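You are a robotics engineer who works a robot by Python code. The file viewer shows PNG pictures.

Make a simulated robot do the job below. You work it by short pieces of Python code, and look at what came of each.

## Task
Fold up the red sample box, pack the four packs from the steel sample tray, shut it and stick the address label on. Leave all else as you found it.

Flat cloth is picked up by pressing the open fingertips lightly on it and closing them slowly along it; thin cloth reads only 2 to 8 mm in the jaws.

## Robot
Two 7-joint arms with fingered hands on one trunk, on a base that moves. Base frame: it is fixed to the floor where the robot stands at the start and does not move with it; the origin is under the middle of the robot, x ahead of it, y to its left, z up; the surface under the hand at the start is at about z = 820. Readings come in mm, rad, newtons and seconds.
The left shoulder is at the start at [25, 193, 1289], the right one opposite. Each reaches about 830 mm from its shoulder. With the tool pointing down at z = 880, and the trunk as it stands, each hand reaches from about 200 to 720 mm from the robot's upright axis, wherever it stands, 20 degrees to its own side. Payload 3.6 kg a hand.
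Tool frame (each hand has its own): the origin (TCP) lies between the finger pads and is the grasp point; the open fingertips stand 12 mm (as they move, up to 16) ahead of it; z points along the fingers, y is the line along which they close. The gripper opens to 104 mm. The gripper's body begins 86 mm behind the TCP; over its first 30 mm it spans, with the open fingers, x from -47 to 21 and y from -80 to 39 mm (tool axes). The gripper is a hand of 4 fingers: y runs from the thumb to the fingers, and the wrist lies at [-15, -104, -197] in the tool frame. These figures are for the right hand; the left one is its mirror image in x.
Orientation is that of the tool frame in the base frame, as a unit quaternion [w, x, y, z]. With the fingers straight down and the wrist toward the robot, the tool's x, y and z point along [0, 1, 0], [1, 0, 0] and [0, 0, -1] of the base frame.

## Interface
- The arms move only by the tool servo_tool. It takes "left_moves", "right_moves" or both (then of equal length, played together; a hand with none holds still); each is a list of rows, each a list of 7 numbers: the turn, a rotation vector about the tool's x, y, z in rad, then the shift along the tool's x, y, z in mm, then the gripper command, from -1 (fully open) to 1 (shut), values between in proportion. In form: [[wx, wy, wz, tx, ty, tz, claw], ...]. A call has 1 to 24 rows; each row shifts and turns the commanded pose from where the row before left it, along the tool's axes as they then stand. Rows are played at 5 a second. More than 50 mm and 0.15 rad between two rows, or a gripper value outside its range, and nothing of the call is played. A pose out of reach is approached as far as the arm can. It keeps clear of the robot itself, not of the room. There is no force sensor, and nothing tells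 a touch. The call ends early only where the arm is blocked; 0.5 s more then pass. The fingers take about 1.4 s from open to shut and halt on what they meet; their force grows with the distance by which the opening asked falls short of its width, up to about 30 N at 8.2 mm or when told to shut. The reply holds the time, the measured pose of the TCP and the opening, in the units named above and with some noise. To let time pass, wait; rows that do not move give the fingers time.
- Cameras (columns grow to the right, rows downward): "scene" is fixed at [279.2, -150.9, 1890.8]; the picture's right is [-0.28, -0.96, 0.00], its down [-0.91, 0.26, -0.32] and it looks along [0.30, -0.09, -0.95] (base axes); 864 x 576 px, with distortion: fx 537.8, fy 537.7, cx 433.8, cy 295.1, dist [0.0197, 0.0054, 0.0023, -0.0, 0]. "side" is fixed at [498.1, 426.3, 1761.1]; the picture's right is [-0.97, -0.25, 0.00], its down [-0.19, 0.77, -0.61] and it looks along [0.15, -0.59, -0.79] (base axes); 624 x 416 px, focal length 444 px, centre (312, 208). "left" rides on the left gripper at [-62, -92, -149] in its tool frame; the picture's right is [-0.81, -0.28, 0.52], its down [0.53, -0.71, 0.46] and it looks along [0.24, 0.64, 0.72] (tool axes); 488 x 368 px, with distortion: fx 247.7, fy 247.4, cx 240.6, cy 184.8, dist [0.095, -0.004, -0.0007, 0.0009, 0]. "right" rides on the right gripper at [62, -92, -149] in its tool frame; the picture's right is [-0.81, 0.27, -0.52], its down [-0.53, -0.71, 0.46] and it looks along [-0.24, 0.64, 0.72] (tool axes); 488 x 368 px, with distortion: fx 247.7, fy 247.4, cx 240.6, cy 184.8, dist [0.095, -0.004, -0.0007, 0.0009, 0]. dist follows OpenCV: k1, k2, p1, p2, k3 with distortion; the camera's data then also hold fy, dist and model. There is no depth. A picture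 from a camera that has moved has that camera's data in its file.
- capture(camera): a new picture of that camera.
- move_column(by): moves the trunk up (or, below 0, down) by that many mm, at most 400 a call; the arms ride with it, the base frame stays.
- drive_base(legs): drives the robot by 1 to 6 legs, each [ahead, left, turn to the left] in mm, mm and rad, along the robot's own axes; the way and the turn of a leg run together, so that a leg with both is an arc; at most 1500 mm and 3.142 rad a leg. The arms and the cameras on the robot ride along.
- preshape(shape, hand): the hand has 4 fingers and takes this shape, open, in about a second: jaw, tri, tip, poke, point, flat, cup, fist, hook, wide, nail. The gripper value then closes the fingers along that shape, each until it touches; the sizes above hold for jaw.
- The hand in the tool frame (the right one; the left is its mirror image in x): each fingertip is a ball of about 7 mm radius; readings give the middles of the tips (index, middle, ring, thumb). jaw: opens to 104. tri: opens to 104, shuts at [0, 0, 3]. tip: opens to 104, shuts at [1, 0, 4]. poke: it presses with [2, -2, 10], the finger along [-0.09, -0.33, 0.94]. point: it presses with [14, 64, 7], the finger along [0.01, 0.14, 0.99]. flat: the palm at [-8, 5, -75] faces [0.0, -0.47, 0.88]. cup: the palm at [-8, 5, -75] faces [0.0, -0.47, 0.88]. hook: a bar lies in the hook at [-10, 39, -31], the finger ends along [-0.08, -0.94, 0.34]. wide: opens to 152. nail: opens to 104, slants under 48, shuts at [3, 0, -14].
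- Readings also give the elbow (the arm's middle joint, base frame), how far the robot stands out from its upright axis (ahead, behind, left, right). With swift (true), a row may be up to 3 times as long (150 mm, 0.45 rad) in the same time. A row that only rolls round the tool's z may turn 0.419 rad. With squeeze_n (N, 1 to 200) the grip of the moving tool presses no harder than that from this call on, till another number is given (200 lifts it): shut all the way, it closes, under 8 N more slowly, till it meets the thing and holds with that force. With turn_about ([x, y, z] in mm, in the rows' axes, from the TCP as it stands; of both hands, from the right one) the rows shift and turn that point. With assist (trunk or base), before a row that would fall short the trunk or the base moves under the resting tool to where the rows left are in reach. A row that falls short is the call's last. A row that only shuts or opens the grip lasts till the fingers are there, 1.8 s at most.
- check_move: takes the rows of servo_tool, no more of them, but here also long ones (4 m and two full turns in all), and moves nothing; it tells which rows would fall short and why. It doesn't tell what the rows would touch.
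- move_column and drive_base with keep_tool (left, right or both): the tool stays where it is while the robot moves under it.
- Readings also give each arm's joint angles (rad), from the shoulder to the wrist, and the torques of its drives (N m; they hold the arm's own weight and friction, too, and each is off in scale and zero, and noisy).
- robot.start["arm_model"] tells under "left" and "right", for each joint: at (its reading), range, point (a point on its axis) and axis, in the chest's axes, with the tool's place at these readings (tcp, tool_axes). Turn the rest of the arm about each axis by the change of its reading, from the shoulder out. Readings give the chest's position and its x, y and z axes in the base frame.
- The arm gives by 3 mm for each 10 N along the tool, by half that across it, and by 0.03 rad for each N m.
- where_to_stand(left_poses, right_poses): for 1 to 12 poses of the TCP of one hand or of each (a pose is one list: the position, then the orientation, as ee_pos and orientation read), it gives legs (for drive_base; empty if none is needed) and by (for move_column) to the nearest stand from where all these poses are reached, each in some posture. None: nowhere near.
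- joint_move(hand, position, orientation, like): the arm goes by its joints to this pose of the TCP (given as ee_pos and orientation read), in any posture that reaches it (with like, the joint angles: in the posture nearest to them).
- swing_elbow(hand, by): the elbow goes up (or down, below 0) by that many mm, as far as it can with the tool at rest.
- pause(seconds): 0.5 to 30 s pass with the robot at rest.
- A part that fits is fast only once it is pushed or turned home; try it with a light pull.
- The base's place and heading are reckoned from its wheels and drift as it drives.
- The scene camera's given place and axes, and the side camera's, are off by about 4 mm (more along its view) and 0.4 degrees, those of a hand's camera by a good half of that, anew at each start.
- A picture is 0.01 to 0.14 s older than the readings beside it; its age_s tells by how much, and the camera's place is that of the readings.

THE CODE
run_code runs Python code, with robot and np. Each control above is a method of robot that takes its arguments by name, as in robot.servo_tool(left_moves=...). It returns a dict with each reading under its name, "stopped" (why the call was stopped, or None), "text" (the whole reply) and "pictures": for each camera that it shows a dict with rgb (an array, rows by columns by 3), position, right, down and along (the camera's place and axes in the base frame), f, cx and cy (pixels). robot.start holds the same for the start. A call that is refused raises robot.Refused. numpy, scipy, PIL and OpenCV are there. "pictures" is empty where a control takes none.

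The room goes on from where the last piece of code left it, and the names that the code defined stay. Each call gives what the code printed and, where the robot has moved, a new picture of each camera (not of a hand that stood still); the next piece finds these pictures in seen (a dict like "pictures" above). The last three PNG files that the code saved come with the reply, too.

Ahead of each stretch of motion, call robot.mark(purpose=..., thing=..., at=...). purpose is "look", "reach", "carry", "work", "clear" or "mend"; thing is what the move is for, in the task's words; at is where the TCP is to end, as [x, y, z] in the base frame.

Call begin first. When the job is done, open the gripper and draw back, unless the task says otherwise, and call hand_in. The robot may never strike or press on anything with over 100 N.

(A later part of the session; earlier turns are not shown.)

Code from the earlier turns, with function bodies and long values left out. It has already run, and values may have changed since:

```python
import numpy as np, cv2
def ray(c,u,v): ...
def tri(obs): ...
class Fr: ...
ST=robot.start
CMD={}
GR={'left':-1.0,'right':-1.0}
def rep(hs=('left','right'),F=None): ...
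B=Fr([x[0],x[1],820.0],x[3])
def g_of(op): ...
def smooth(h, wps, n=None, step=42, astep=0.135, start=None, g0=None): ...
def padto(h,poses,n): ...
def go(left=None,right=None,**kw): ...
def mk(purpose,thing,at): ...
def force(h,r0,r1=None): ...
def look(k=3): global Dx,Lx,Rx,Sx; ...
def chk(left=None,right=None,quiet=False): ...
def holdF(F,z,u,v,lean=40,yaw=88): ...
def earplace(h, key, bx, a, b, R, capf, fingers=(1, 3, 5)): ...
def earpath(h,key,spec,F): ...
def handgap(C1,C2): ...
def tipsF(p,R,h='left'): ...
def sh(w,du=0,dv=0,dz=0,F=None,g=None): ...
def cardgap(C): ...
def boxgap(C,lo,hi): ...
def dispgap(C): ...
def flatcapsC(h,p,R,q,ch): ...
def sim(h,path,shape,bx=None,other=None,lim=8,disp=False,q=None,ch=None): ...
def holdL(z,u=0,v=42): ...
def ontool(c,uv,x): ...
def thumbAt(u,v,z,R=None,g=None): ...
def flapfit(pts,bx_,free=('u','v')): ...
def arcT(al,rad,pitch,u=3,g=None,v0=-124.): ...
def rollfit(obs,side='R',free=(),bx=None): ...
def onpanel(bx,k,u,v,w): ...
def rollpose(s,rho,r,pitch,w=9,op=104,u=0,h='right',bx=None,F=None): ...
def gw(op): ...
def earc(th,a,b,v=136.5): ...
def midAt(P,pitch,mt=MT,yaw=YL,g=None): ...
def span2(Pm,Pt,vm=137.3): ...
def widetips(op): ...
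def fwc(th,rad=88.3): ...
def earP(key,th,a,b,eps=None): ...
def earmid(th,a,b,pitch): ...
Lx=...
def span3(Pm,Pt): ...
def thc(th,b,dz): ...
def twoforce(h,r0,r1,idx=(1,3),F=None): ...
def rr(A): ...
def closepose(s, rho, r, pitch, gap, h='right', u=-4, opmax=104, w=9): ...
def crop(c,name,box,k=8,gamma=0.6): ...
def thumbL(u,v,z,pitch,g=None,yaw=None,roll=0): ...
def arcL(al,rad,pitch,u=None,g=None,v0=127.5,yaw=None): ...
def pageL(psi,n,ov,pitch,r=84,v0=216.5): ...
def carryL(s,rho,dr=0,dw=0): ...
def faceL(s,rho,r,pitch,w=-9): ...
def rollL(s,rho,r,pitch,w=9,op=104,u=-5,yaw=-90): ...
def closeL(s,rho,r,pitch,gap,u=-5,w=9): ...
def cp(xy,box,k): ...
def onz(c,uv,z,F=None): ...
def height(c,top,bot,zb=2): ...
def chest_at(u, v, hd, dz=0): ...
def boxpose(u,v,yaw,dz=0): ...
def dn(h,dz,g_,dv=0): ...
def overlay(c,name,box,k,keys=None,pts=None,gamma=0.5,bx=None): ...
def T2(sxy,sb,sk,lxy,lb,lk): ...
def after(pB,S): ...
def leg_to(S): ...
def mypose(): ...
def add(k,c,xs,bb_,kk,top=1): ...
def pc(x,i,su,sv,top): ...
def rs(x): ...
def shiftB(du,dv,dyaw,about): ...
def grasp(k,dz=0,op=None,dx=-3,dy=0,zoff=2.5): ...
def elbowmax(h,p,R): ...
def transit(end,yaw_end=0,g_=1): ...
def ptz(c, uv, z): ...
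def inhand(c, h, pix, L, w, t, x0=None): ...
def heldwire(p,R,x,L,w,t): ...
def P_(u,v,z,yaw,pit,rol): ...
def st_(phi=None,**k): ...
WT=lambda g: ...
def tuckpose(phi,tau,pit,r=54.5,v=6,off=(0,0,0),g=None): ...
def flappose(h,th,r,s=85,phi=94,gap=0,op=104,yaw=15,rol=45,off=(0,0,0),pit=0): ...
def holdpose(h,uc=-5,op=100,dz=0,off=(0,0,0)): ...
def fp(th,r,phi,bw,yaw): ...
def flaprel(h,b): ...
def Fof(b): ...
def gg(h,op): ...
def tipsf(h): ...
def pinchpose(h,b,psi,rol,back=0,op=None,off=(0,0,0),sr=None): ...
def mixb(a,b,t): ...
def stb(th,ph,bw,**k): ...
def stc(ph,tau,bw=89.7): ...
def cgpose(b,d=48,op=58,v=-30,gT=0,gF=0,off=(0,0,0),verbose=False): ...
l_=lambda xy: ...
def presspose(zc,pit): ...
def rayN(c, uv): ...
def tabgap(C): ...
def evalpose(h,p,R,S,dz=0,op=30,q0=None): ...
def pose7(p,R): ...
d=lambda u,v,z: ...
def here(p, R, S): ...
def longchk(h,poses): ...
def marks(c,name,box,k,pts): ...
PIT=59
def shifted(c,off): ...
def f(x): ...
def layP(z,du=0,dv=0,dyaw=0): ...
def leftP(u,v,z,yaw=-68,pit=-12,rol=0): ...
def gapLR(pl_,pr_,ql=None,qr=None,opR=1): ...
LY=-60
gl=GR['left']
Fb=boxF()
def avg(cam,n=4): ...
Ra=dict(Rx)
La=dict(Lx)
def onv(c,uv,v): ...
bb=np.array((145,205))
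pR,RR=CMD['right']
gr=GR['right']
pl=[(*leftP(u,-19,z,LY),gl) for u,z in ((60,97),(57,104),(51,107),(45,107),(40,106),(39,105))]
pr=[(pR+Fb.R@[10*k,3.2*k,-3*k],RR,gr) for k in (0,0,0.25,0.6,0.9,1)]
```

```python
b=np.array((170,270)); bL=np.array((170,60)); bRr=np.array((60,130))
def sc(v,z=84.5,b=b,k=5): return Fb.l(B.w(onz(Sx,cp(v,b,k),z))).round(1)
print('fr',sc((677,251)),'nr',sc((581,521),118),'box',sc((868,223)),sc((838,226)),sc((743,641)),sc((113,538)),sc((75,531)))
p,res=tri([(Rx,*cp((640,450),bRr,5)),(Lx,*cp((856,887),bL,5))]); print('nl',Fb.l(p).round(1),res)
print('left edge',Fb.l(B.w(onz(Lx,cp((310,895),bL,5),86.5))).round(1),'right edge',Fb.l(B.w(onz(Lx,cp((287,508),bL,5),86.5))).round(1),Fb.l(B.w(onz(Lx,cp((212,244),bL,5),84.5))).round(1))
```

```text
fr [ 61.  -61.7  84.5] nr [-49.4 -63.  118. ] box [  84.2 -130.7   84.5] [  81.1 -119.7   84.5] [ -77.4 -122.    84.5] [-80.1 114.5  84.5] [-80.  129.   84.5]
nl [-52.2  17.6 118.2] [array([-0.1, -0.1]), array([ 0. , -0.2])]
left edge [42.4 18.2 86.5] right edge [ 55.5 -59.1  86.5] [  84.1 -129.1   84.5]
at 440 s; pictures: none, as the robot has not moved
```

```python
r0=dict(ST)
pl=[(*leftP(40,-19,z,LY),gl) for z in (97,92,88.5,87,87,87)]
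mk('work','press the address label onto the lid',pl[-1][0])
go(left=pl); print('left',force('left',r0)); r1=dict(ST)
pR,RR=CMD['right']
pr=[(pR+Fb.R@[u,0,z],RR,gr) for u,z in ((-2,-0.7),(-4,-1.4),(-6,-2))]
mk('clear','address label',pr[-1][0])
go(right=pr); print('left',force('left',r0),'right',force('right',r1))
rep(['left','right'],Fb); look()
crop(Lx,'a.png',(170,60,440,290),5,1.0)
crop(Sx,'b.png',(170,270,370,420),5,1.0)
crop(Rx,'c.png',(60,130,320,330),5,0.7)
```

```text
left [-0.8 -0.6 11.1]
left [-1.8  0.5 12.6] right [ 5.6  0.5 -1.7]
left tcp [ 19.4  12.1 105.6] err [ 1.  -0.7  6.3] rot [-0.7 -0.5 -0.1] open 66.4 wide
   tips [[32.7, -24.5, 94.0], [47.7, -14.7, 94.4], [63.0, -7.9, 97.7], [-1.2, 47.0, 110.6]] tool [[-6.8, 39.9, 4.0], [11.1, 38.8, 3.8], [27.8, 39.9, 0.2], [-0.5, -40.7, 2.9]]
   q [1.337, 0.274, -1.408, 1.065, 1.546, -1.108, -0.843] tau [12.06, -1.05, 2.45, 1.83, -0.34, 0.12, 0.06] elb [-279.  136.  370.]
right tcp [-42.2 -20.7 124.3] err [ 0.6 -1.2 -0.7] rot [-0.1 -0.1 -0.1] open 20.5 jaw
   tips [[-30.8, -14.9, 135.4], [-30.7, -31.2, 136.0], [-34.1, -47.6, 138.0], [-49.6, -19.9, 106.3]] tool [[5.9, 15.4, 4.0], [-10.4, 16.0, 3.9], [-26.8, 16.0, 0.1], [0.8, -19.3, 2.9]]
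   q [0.56, 0.031, -1.344, 1.372, 1.881, 1.768, -1.466] tau [8.79, -6.29, 1.42, 6.38, -1.11, 0.21, -0.01] elb [-225. -310.  201.]
t 442.9 base [98.5, 71.1, 0.031] chest [91.1, 73.4, 1306.9] [0.9861, 0.0313, -0.1633]
at 443 s; pictures: scene, right, left, side, a.png, b.png, c.png
```

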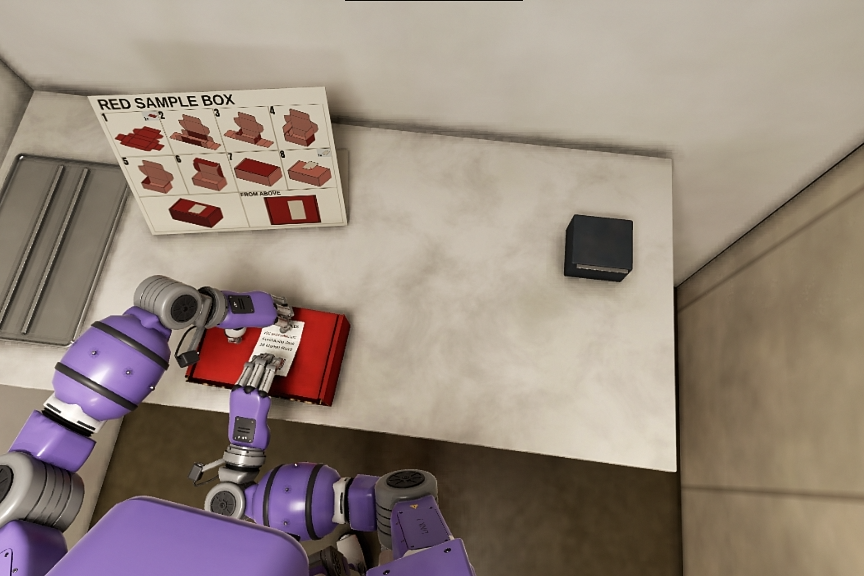

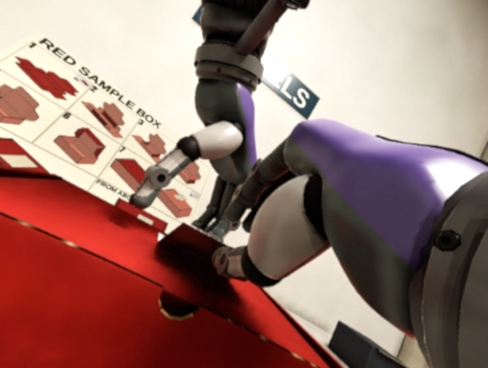

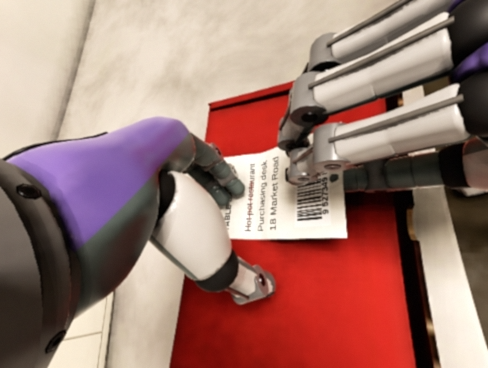

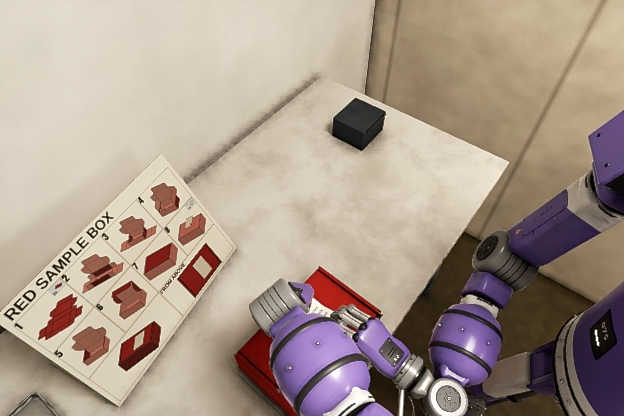

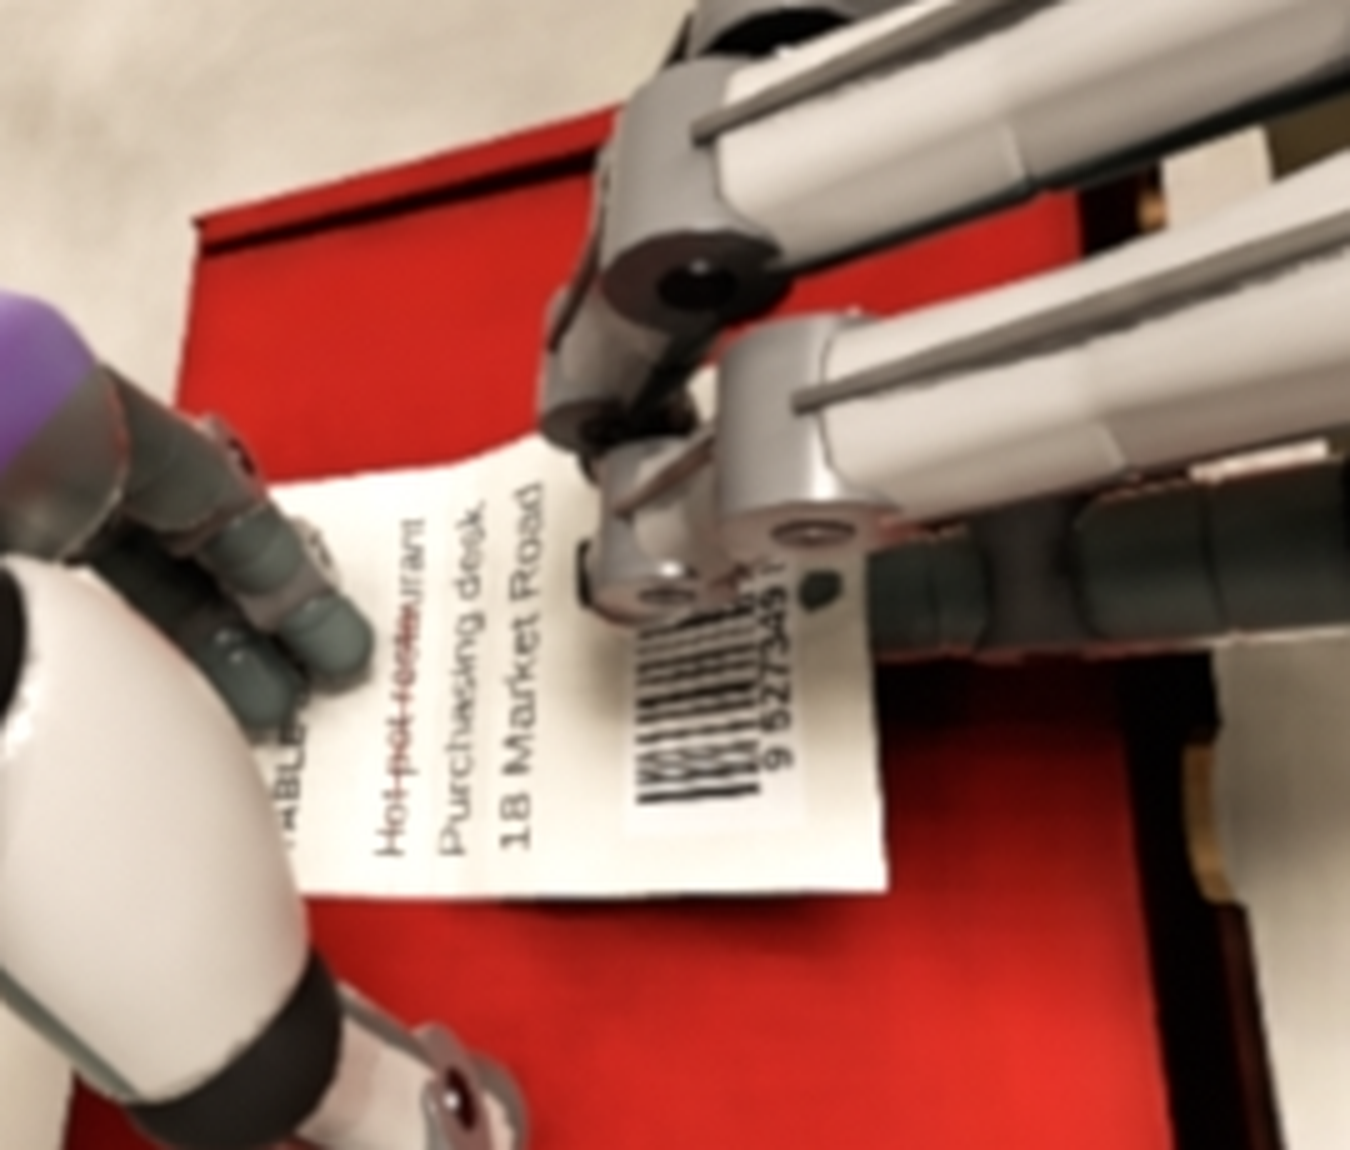

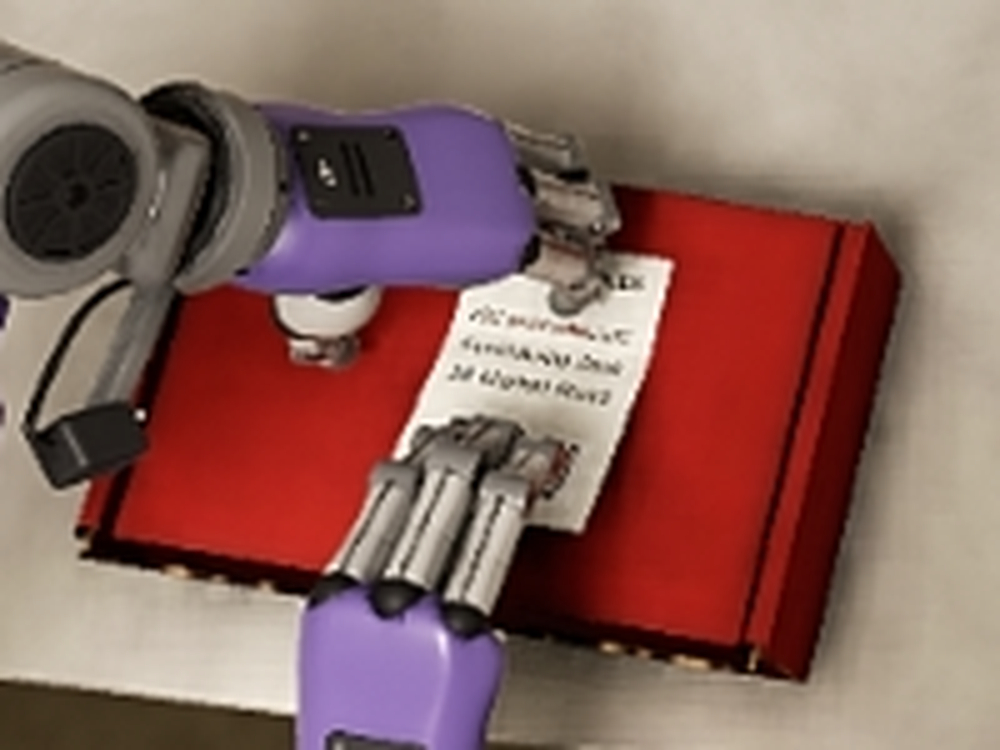

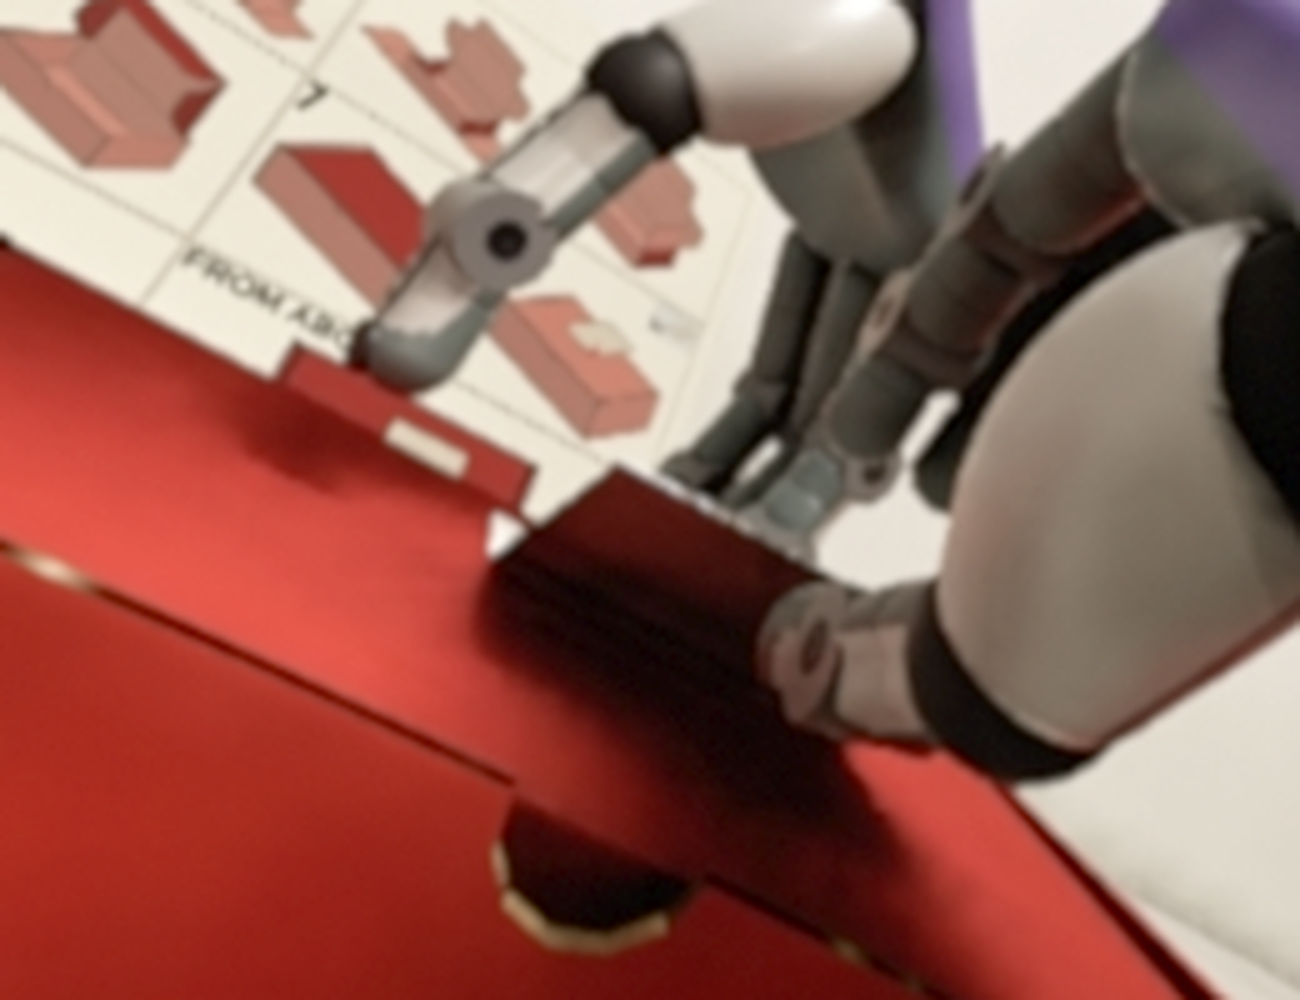

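```python
pR,RR=CMD['right']
pr=[(pR+Fb.R@[u,0,z],RR,gr) for u,z in ((-2.5,-0.8),(-5,-1.6),(-8,-2.4),(-11,-3),(-14,-3),(-17,-3))]
mk('clear','address label',pr[-1][0])
go(right=pr); print('left',force('left',r0),'right',force('right',r1))
rep(['left','right'],Fb); look()
crop(Lx,'a.png',(170,60,440,290),5,1.0)
crop(Sx,'b.png',(170,270,370,420),5,1.0)
crop(Rx,'c.png',(60,130,320,330),5,0.7)
```

```text
left [-1.3 -0.8 11.1] right [ 2.3  0.1 -0.3]
left tcp [ 19.   11.6 104.7] err [ 0.6 -1.2  5.4] rot [-0.5 -0.6 -0. ] open 65.7 wide
   tips [[32.8, -25.2, 93.1], [48.5, -16.1, 92.3], [62.7, -8.4, 96.8], [-1.6, 46.4, 109.8]] tool [[-6.5, 40.3, 3.8], [11.6, 40.4, 4.6], [27.8, 39.9, 0.2], [-0.5, -40.7, 2.9]]
   q [1.337, 0.274, -1.41, 1.068, 1.543, -1.105, -0.838] tau [12.97, -0.03, 2.38, 1.45, -0.44, 0.03, 0.16] elb [-279.  136.  370.]
right tcp [-58.7 -21.2 122.6] err [ 1.1 -1.6  0.6] rot [-0.   0.1 -0.2] open 20.4 jaw
   tips [[-47.3, -15.4, 133.7], [-47.2, -31.7, 134.3], [-50.6, -48.0, 136.3], [-64.6, -21.0, 106.6]] tool [[5.9, 15.4, 4.0], [-10.4, 16.0, 3.9], [-26.8, 16.0, 0.1], [0.1, -16.7, 3.2]]
   q [0.504, 0.009, -1.318, 1.379, 1.815, 1.758, -1.484] tau [9.43, -4.77, 1.66, 5.82, -0.86, 0.1, 0.0] elb [-243. -314.  190.]
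t 445.4 base [98.5, 71.1, 0.031] chest [91.1, 73.2, 1306.7] [0.986, 0.0312, -0.1641]
at 446 s; pictures: scene, right, side, a.png, b.png, c.png
```

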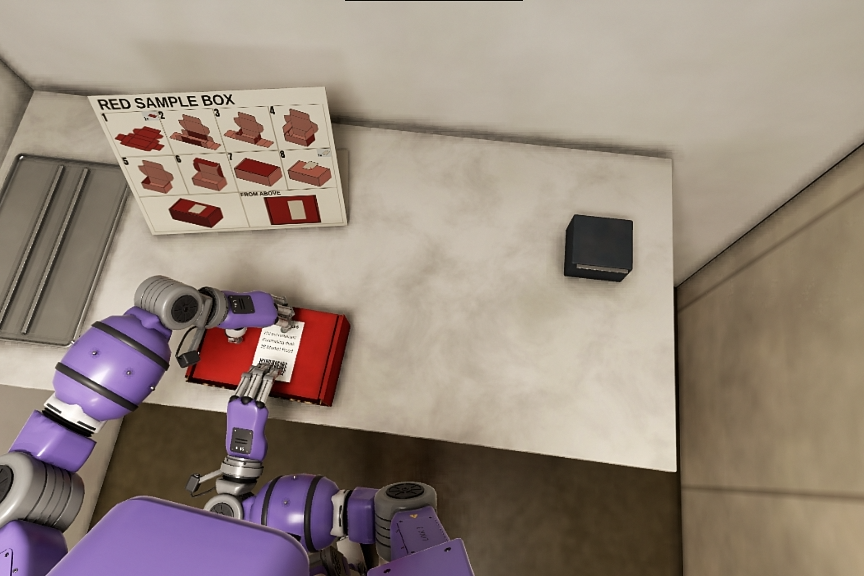

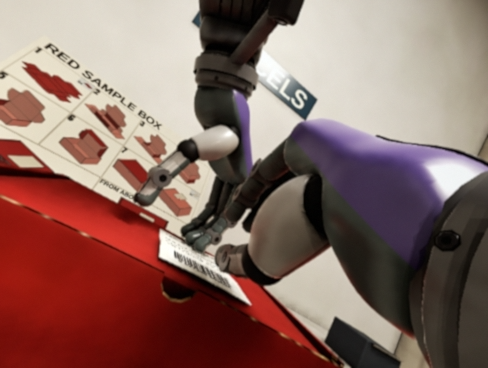

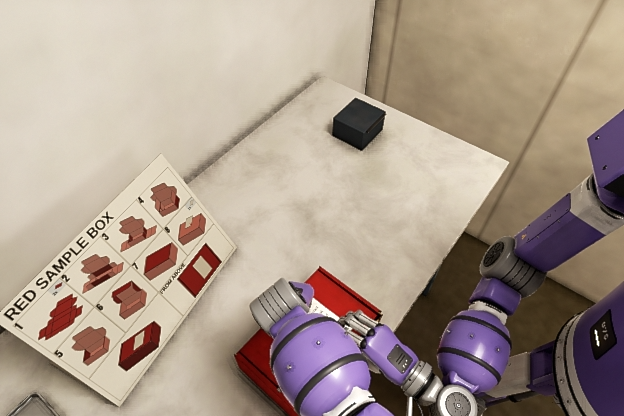

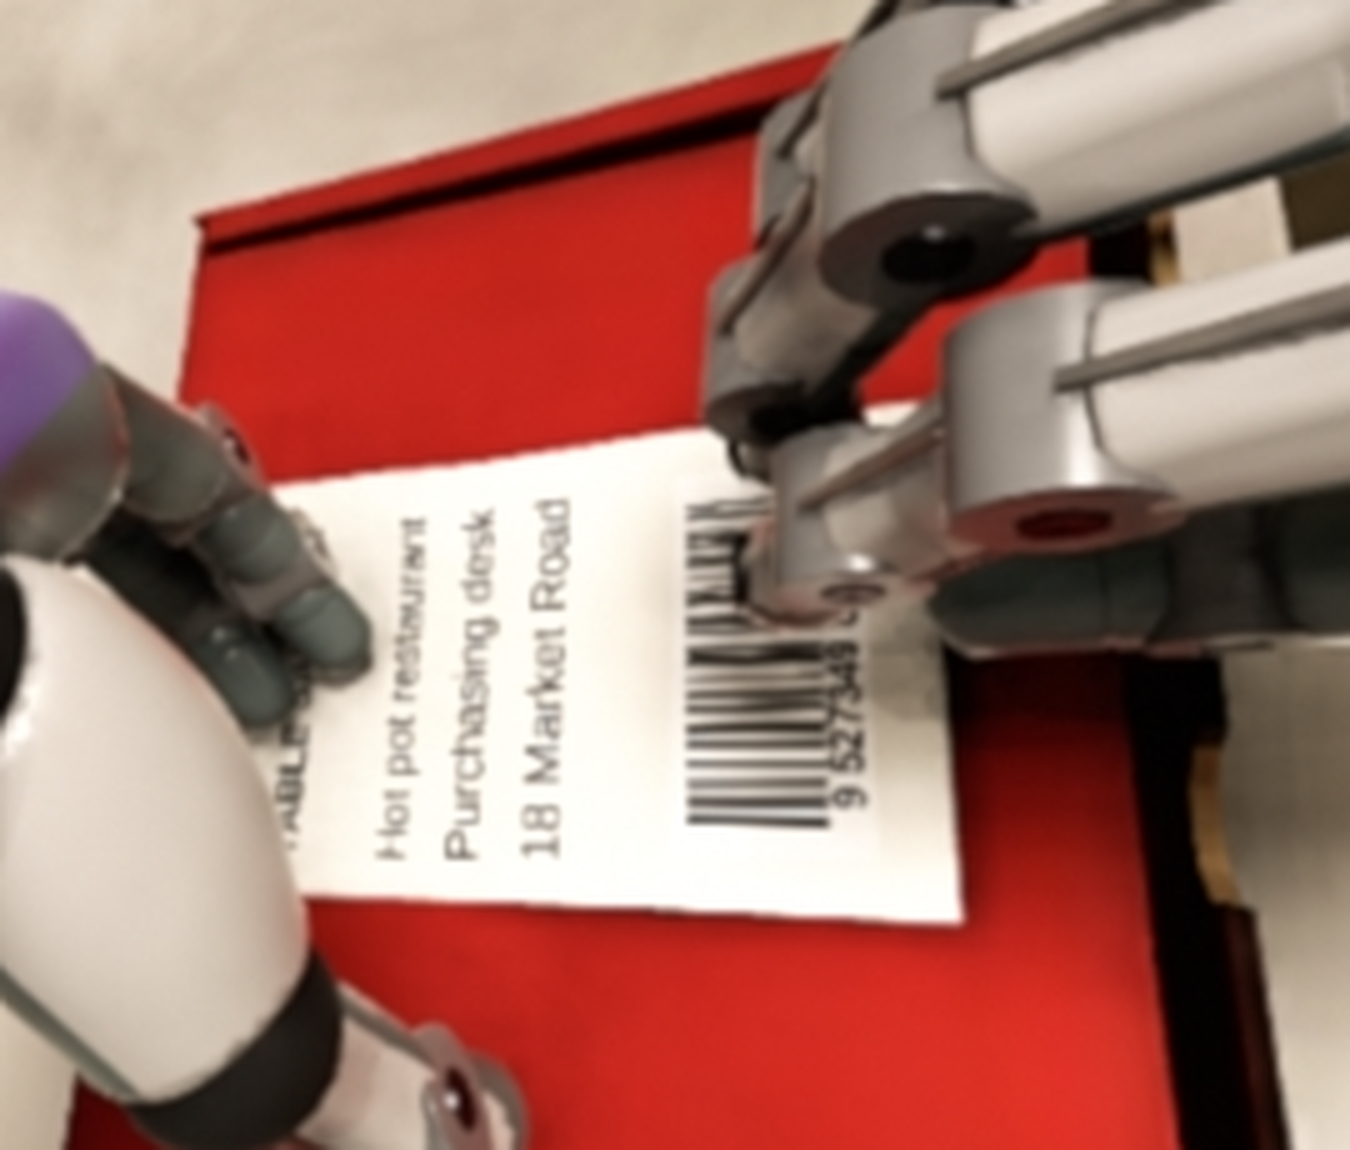

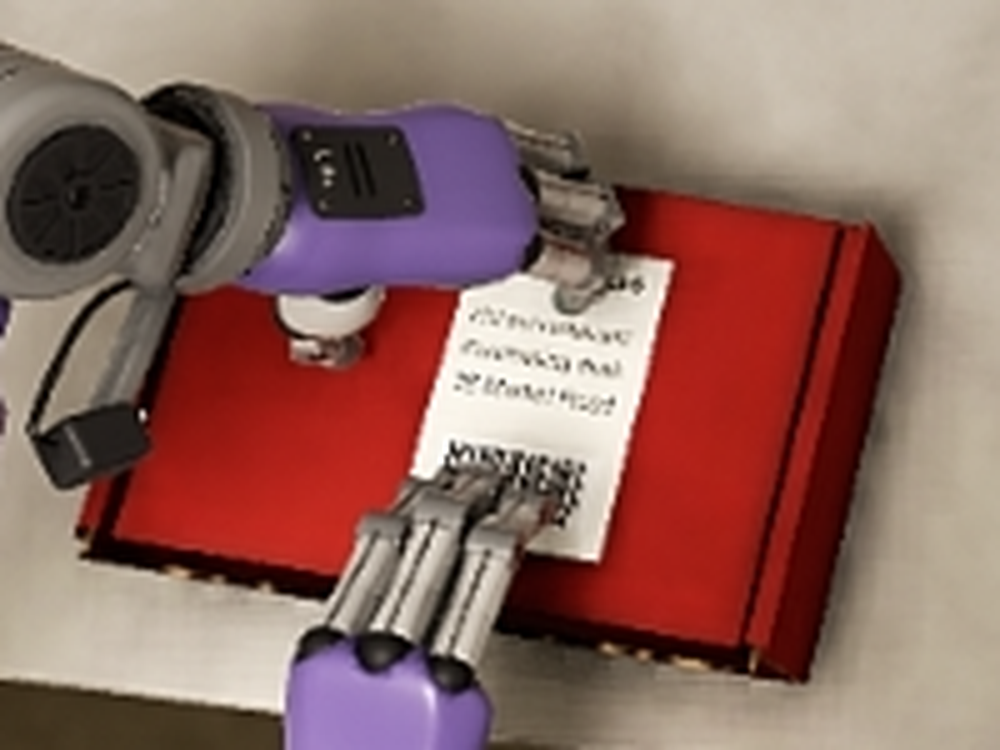

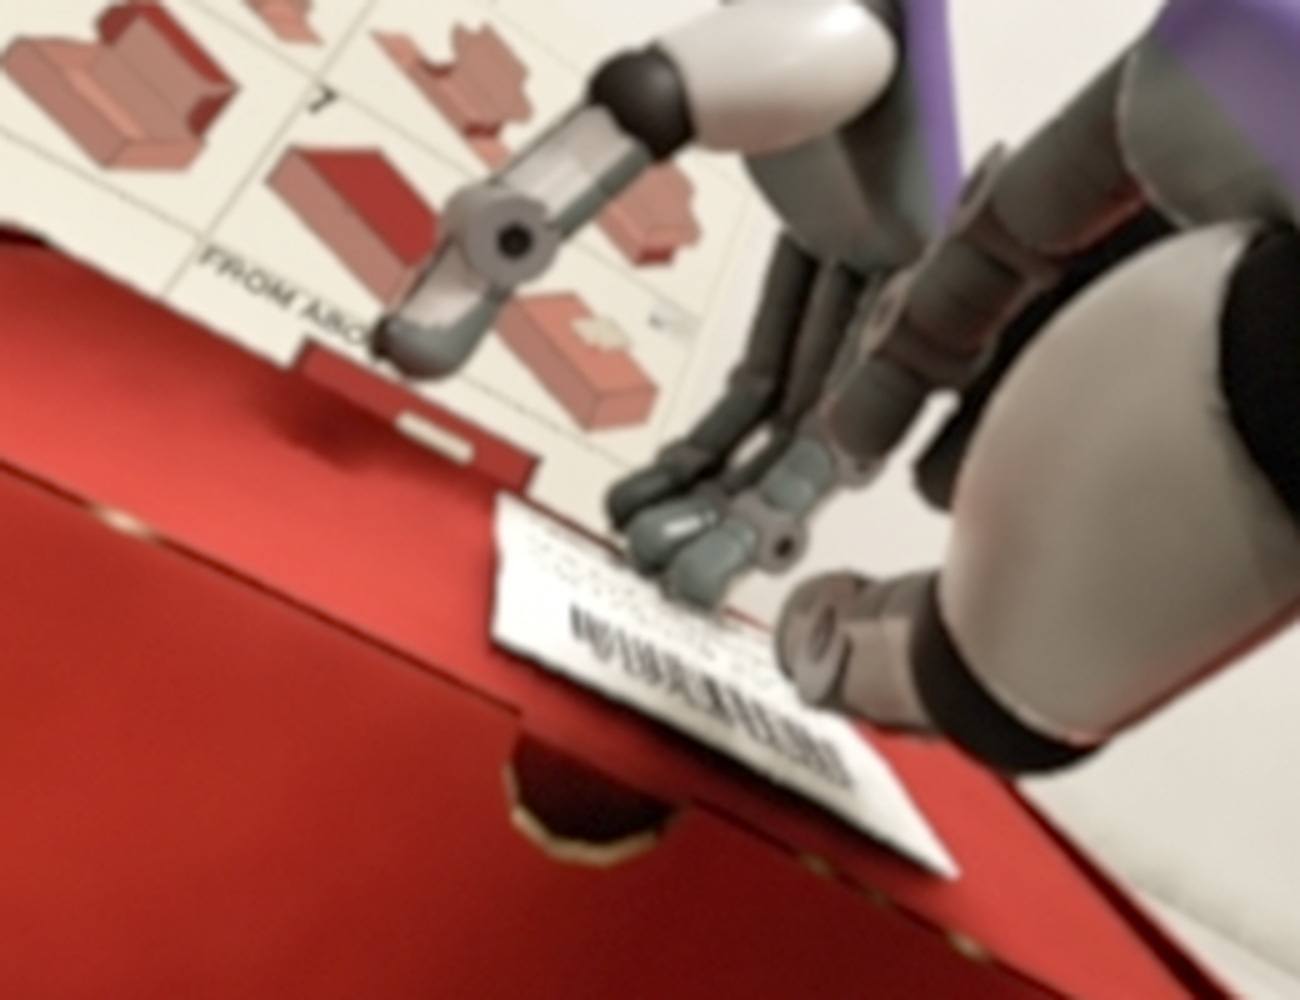

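```python
rw=[(*P_(-62,-45,136,0,PIT-1,0),g_of(26)),(*P_(-55,-125,148,2,PIT-5,0),g_of(45))]
pl=[(*leftP(u,-19.5,z,LY),gl) for u,z in ((40,96),(32,103),(12,103),(2,97),(1.5,91),(1.5,87.5),(1.5,87),(1.5,87))]
pr=padto('right',smooth('right',rw,n=6),len(pl))
ql=qr=None
for a,b_ in list(zip(pl,pr))[::2]: ql,qr=gapLR(a,b_,ql,qr,30)
ql,qr=gapLR(leftP(-40,-19.5,94,LY),pr[-1],ql,qr,45)
if chk(left=pl,right=pr):
    mk('work','press the address label onto the lid',pl[-1][0])
    go(left=pl,right=pr); print('left',force('left',r0))
rep(['left','right'],Fb); look()
crop(Lx,'a.png',(150,60,420,290),5,1.0)
crop(Sx,'b.png',(170,270,370,420),5,1.0)
crop(Rx,'c.png',(0,100,300,330),5,0.7)
```

```text
[ 18.  12. 108.] [-61. -31. 129.] ik 0 0 qL [ 1.1  1.5 -1.1 -0.8] qR [0.05 1.46 1.77] gap (61, 't0', 'i2') L {'lid/i2': 1, 'lid/m2': 1, 'lid/r2': 5} R {'fw/t1': 12, 'lid/t2': 10, 'tuck/t2': 10} card 237
[-10.  12. 115.] [-61. -71. 142.] ik 0 0 qL [ 1.3  1.5 -1.1 -0.7] qR [0.19 1.69 1.78] gap (43, 'i1', 'i2') L {'lid/i2': 7, 'lid/m2': 7} R {} card 265
[-20.  12. 103.] [ -57. -115.  148.] ik 0 0 qL [ 1.3  1.5 -1.1 -0.7] qR [0.34 1.89 1.77] gap (65, 'i1', 'i2') L {'lid/i2': -5, 'lid/m2': -5, 'lid/r2': -1} R {} card 270
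[-20.  12.  99.] [ -55. -125.  148.] ik 0 0 qL [ 1.3  1.5 -1.1 -0.7] qR [0.38 1.92 1.76] gap (74, 'i1', 'i2') L {'lid/i2': -9, 'lid/m2': -9, 'lid/r2': -5} R {} card 269
[-62.  12. 106.] [ -55. -125.  148.] ik 0 0 qL [ 1.5  1.4 -1.1 -0.6] qR [0.38 1.92 1.76] gap (66, 'i1', 'i2') L {'lid/i2': -3, 'lid/m2': -3, 'lid/r2': 2} R {} card 309
every row is in reach
left [0.3 0.1 9.2]
left tcp [-19.2  12.2 104.3] err [ 0.9 -0.1  5. ] rot [-0.5 -0.4  0.1] open 64.5 wide
   tips [[-5.5, -23.0, 92.6], [8.9, -14.5, 93.9], [24.5, -7.6, 96.3], [-39.9, 47.0, 109.5]] tool [[-5.9, 38.9, 4.1], [10.9, 38.5, 2.9], [27.8, 39.9, 0.2], [-0.5, -40.7, 2.9]]
   q [1.326, 0.412, -1.456, 1.316, 1.506, -1.072, -0.709] tau [12.28, 0.72, 4.04, 2.81, 0.05, -0.21, 0.1] elb [-307.  170.  368.]
right tcp [ -54.5 -125.   148.2] err [0.5 0.  0.2] rot [-0.   0.1  0.2] open 44.2 jaw
   tips [[-34.7, -117.7, 169.2], [-34.2, -135.0, 169.7], [-35.4, -151.2, 172.5], [-69.9, -125.8, 122.5]] tool [[6.5, 28.8, 3.9], [-10.8, 29.1, 3.5], [-26.9, 30.3, 0.4], [-0.2, -29.8, 2.7]]
   q [0.351, 0.365, -1.243, 1.923, 1.838, 1.709, -1.637] tau [6.77, -1.39, 2.03, 5.67, -0.95, 0.07, 0.02] elb [-232. -434.  190.]
t 447.4 base [98.5, 71.1, 0.031] chest [91.9, 73.7, 1308.3] [0.9859, 0.0313, -0.1644]
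at 447 s; pictures: scene, right, left, side, a.png, b.png, c.png
```

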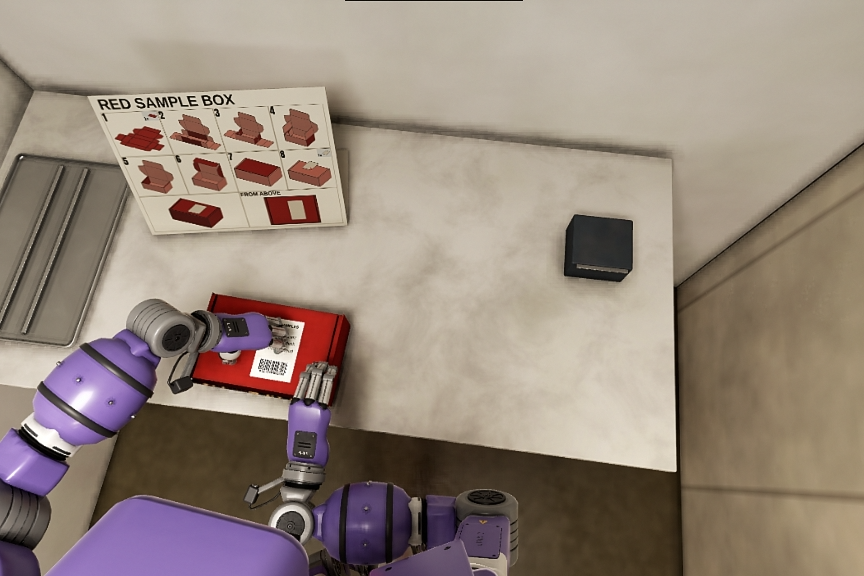

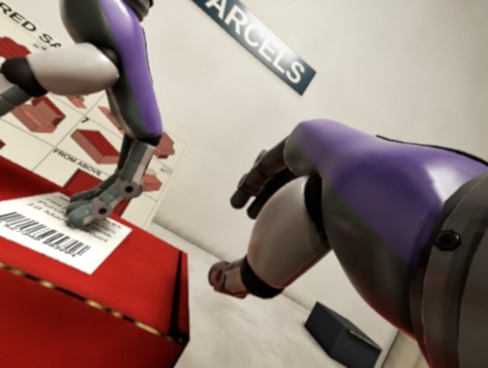

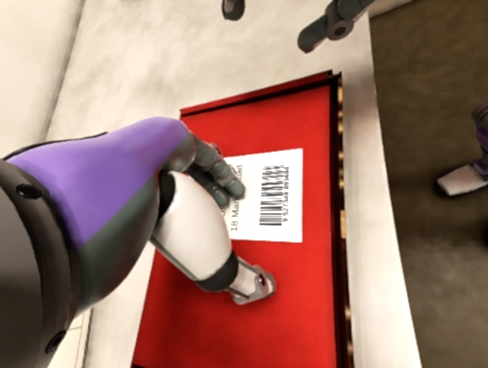

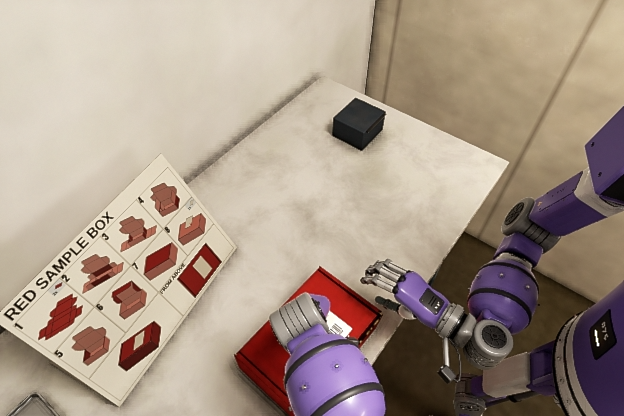

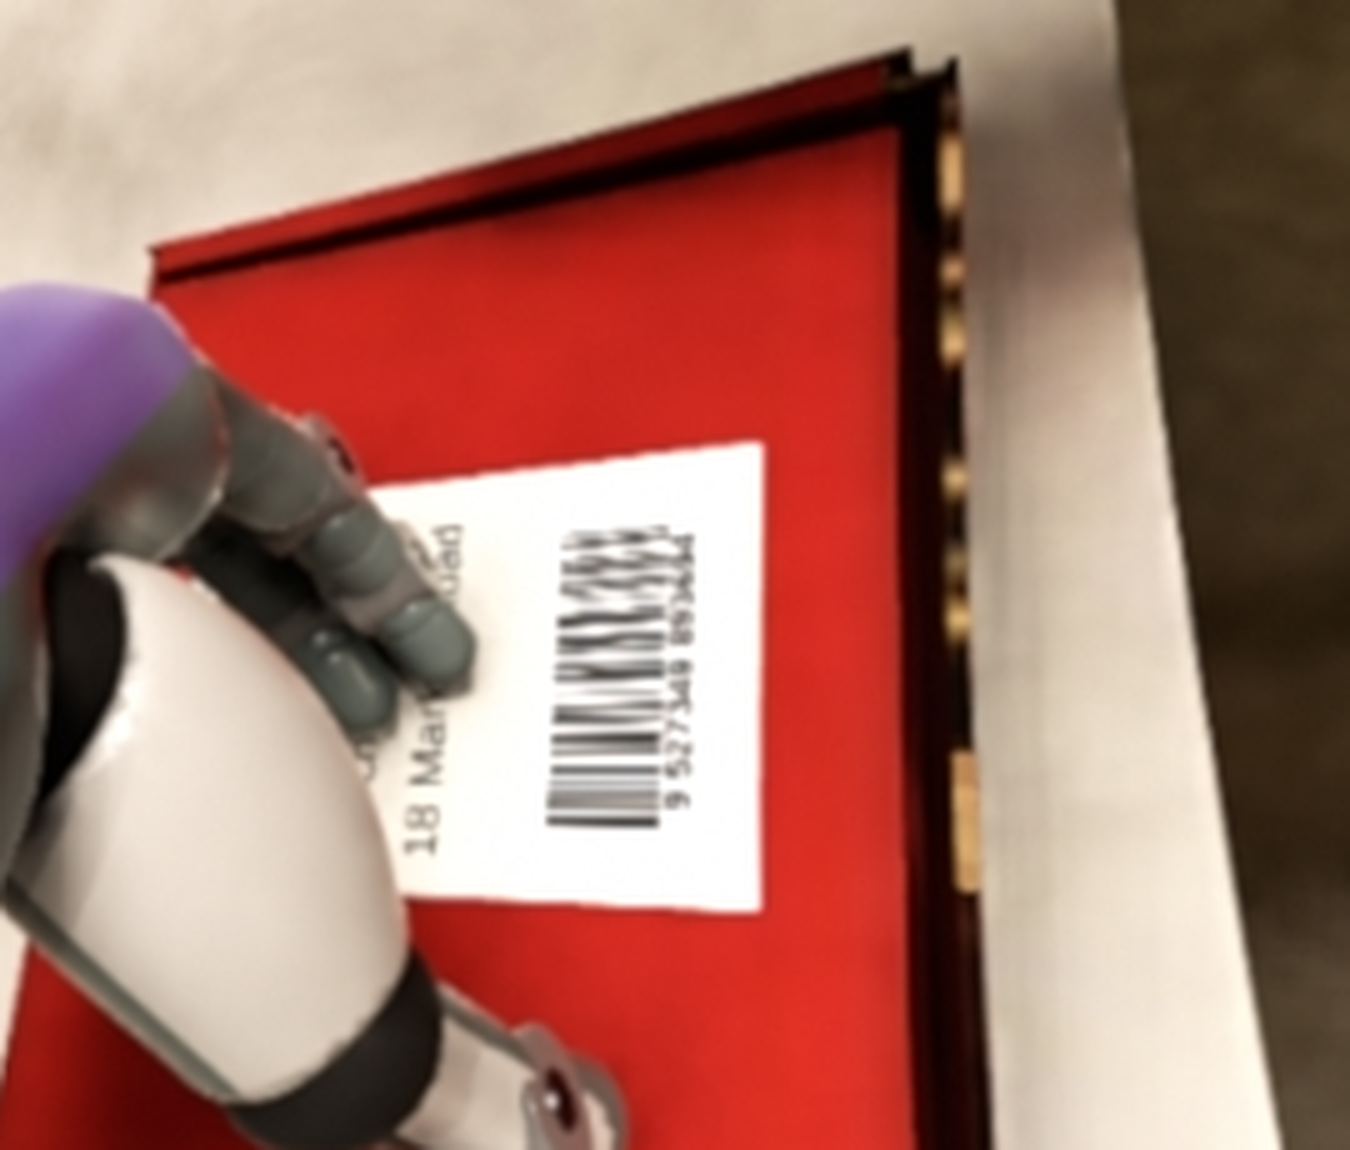

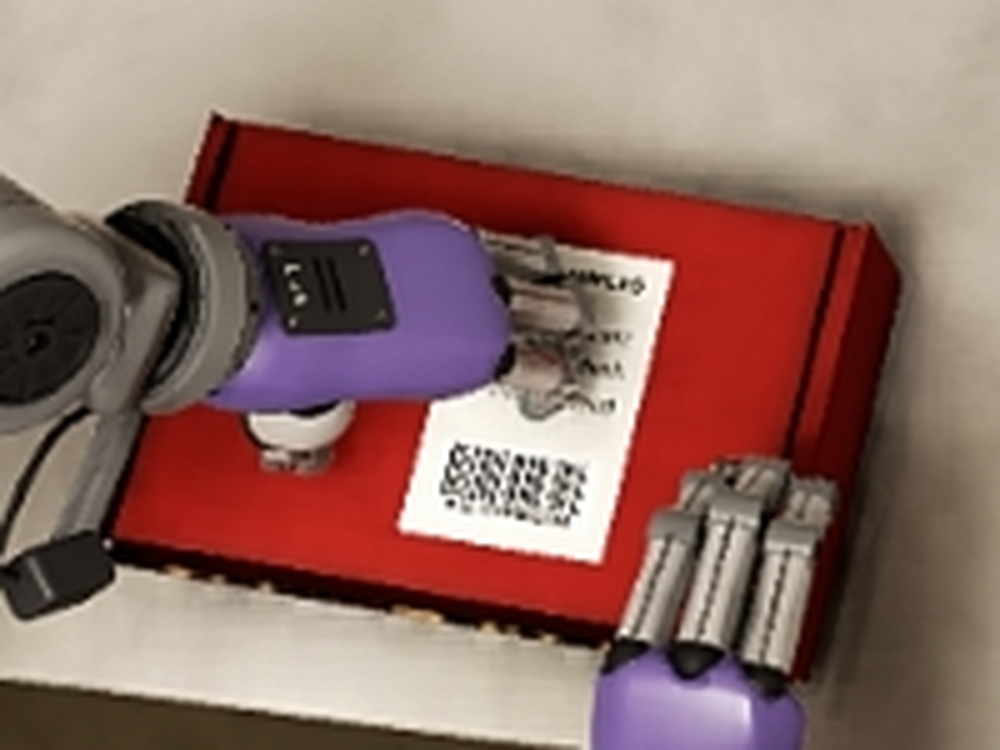

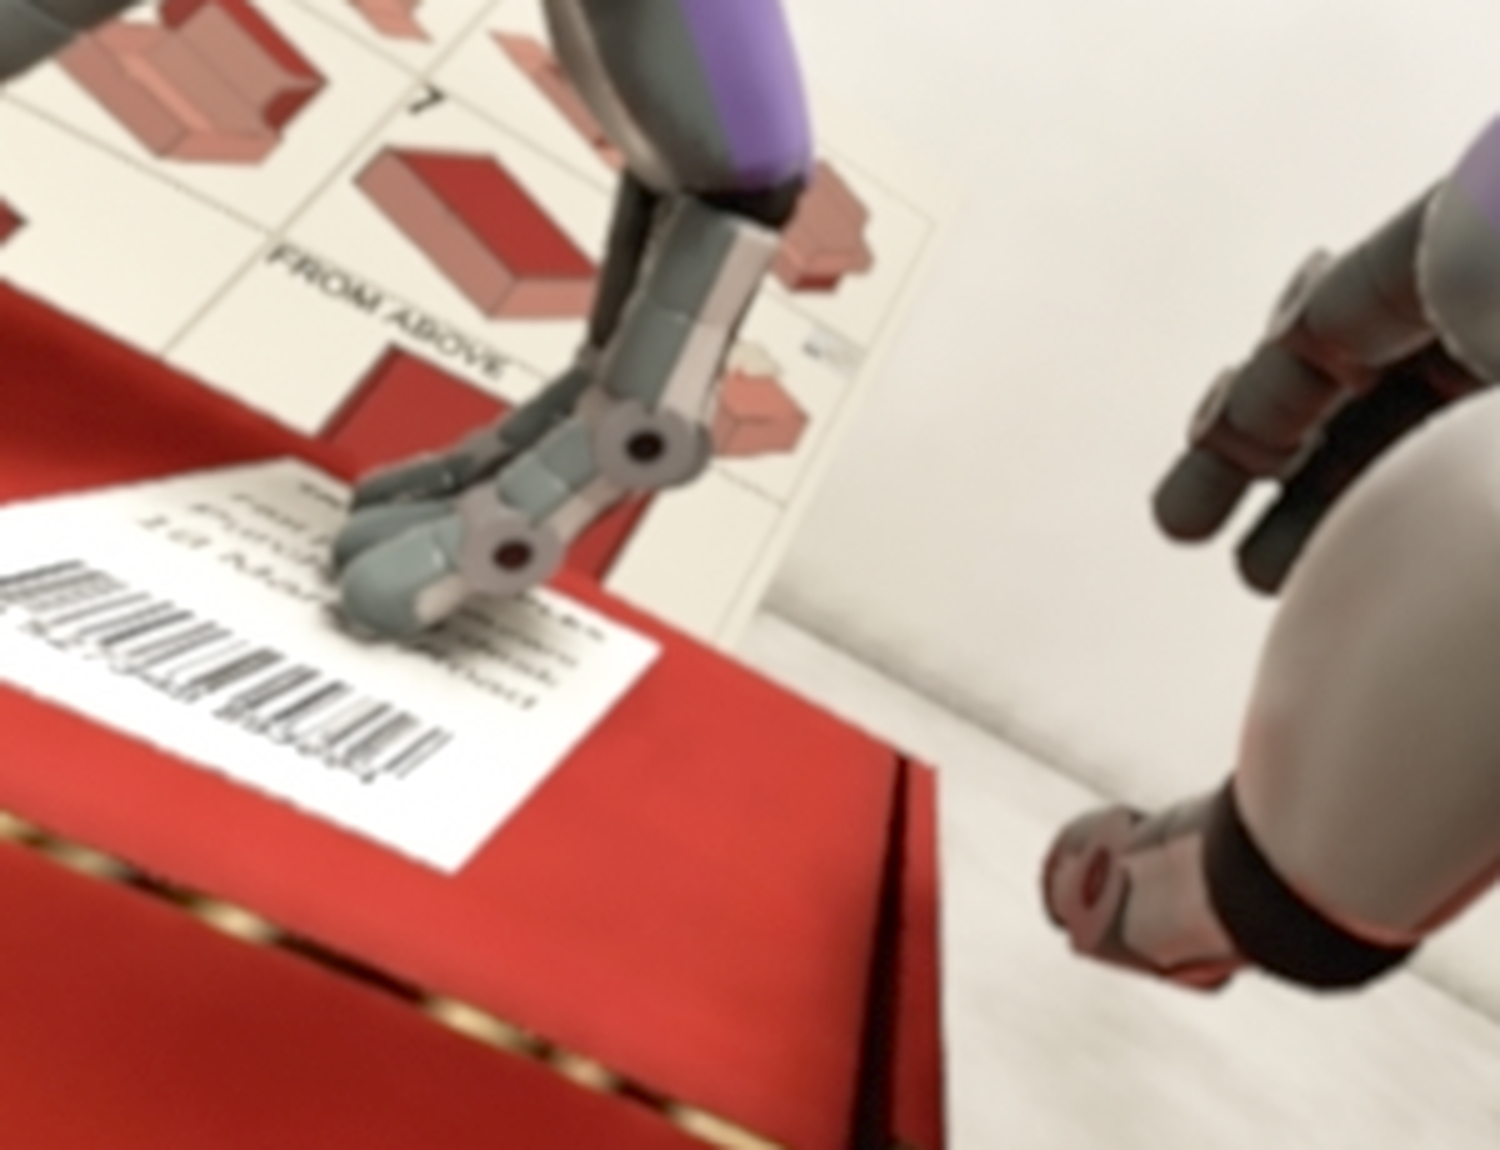

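```python
pl=[(*leftP(u,-19.5,z,LY),gl) for u,z in ((1.5,87),(1.5,95),(-6,102),(-28,102),(-37,96),(-37.5,90),(-37.5,86.5),(-37.5,85.5),(-37.5,85.5),(-37.5,85.5),(-37.5,85.5))]
if chk(left=pl):
    mk('work','press the address label onto the lid',pl[-1][0])
    go(left=pl); print('left',force('left',r0))
rep(['left'],Fb); look()
crop(Lx,'a.png',(130,60,400,290),5,1.0)
crop(Sx,'b.png',(170,270,370,420),5,1.0)
crop(Rx,'c.png',(0,150,240,368),6,0.7)
```

```text
every row is in reach
left [-1.2 -0.4 12.3]
left tcp [-58.3  13.4 102.4] err [0.8 1.1 4.6] rot [-0.6 -0.5  0.1] open 65.1 wide
   tips [[-44.6, -22.2, 90.8], [-30.7, -13.7, 90.8], [-14.6, -6.5, 94.5], [-79.0, 48.2, 107.5]] tool [[-6.0, 39.2, 4.0], [10.3, 38.8, 4.1], [27.8, 39.9, 0.2], [-0.5, -40.7, 2.9]]
   q [1.295, 0.532, -1.463, 1.517, 1.452, -1.054, -0.616] tau [11.78, 1.79, 3.16, 2.1, -0.25, -0.08, 0.0] elb [-337.  188.  366.]
t 450.0 base [98.5, 71.1, 0.031] chest [91.7, 73.7, 1308.3] [0.9859, 0.0313, -0.1645]
at 450 s; pictures: scene, left, side, a.png, b.png, c.png
```

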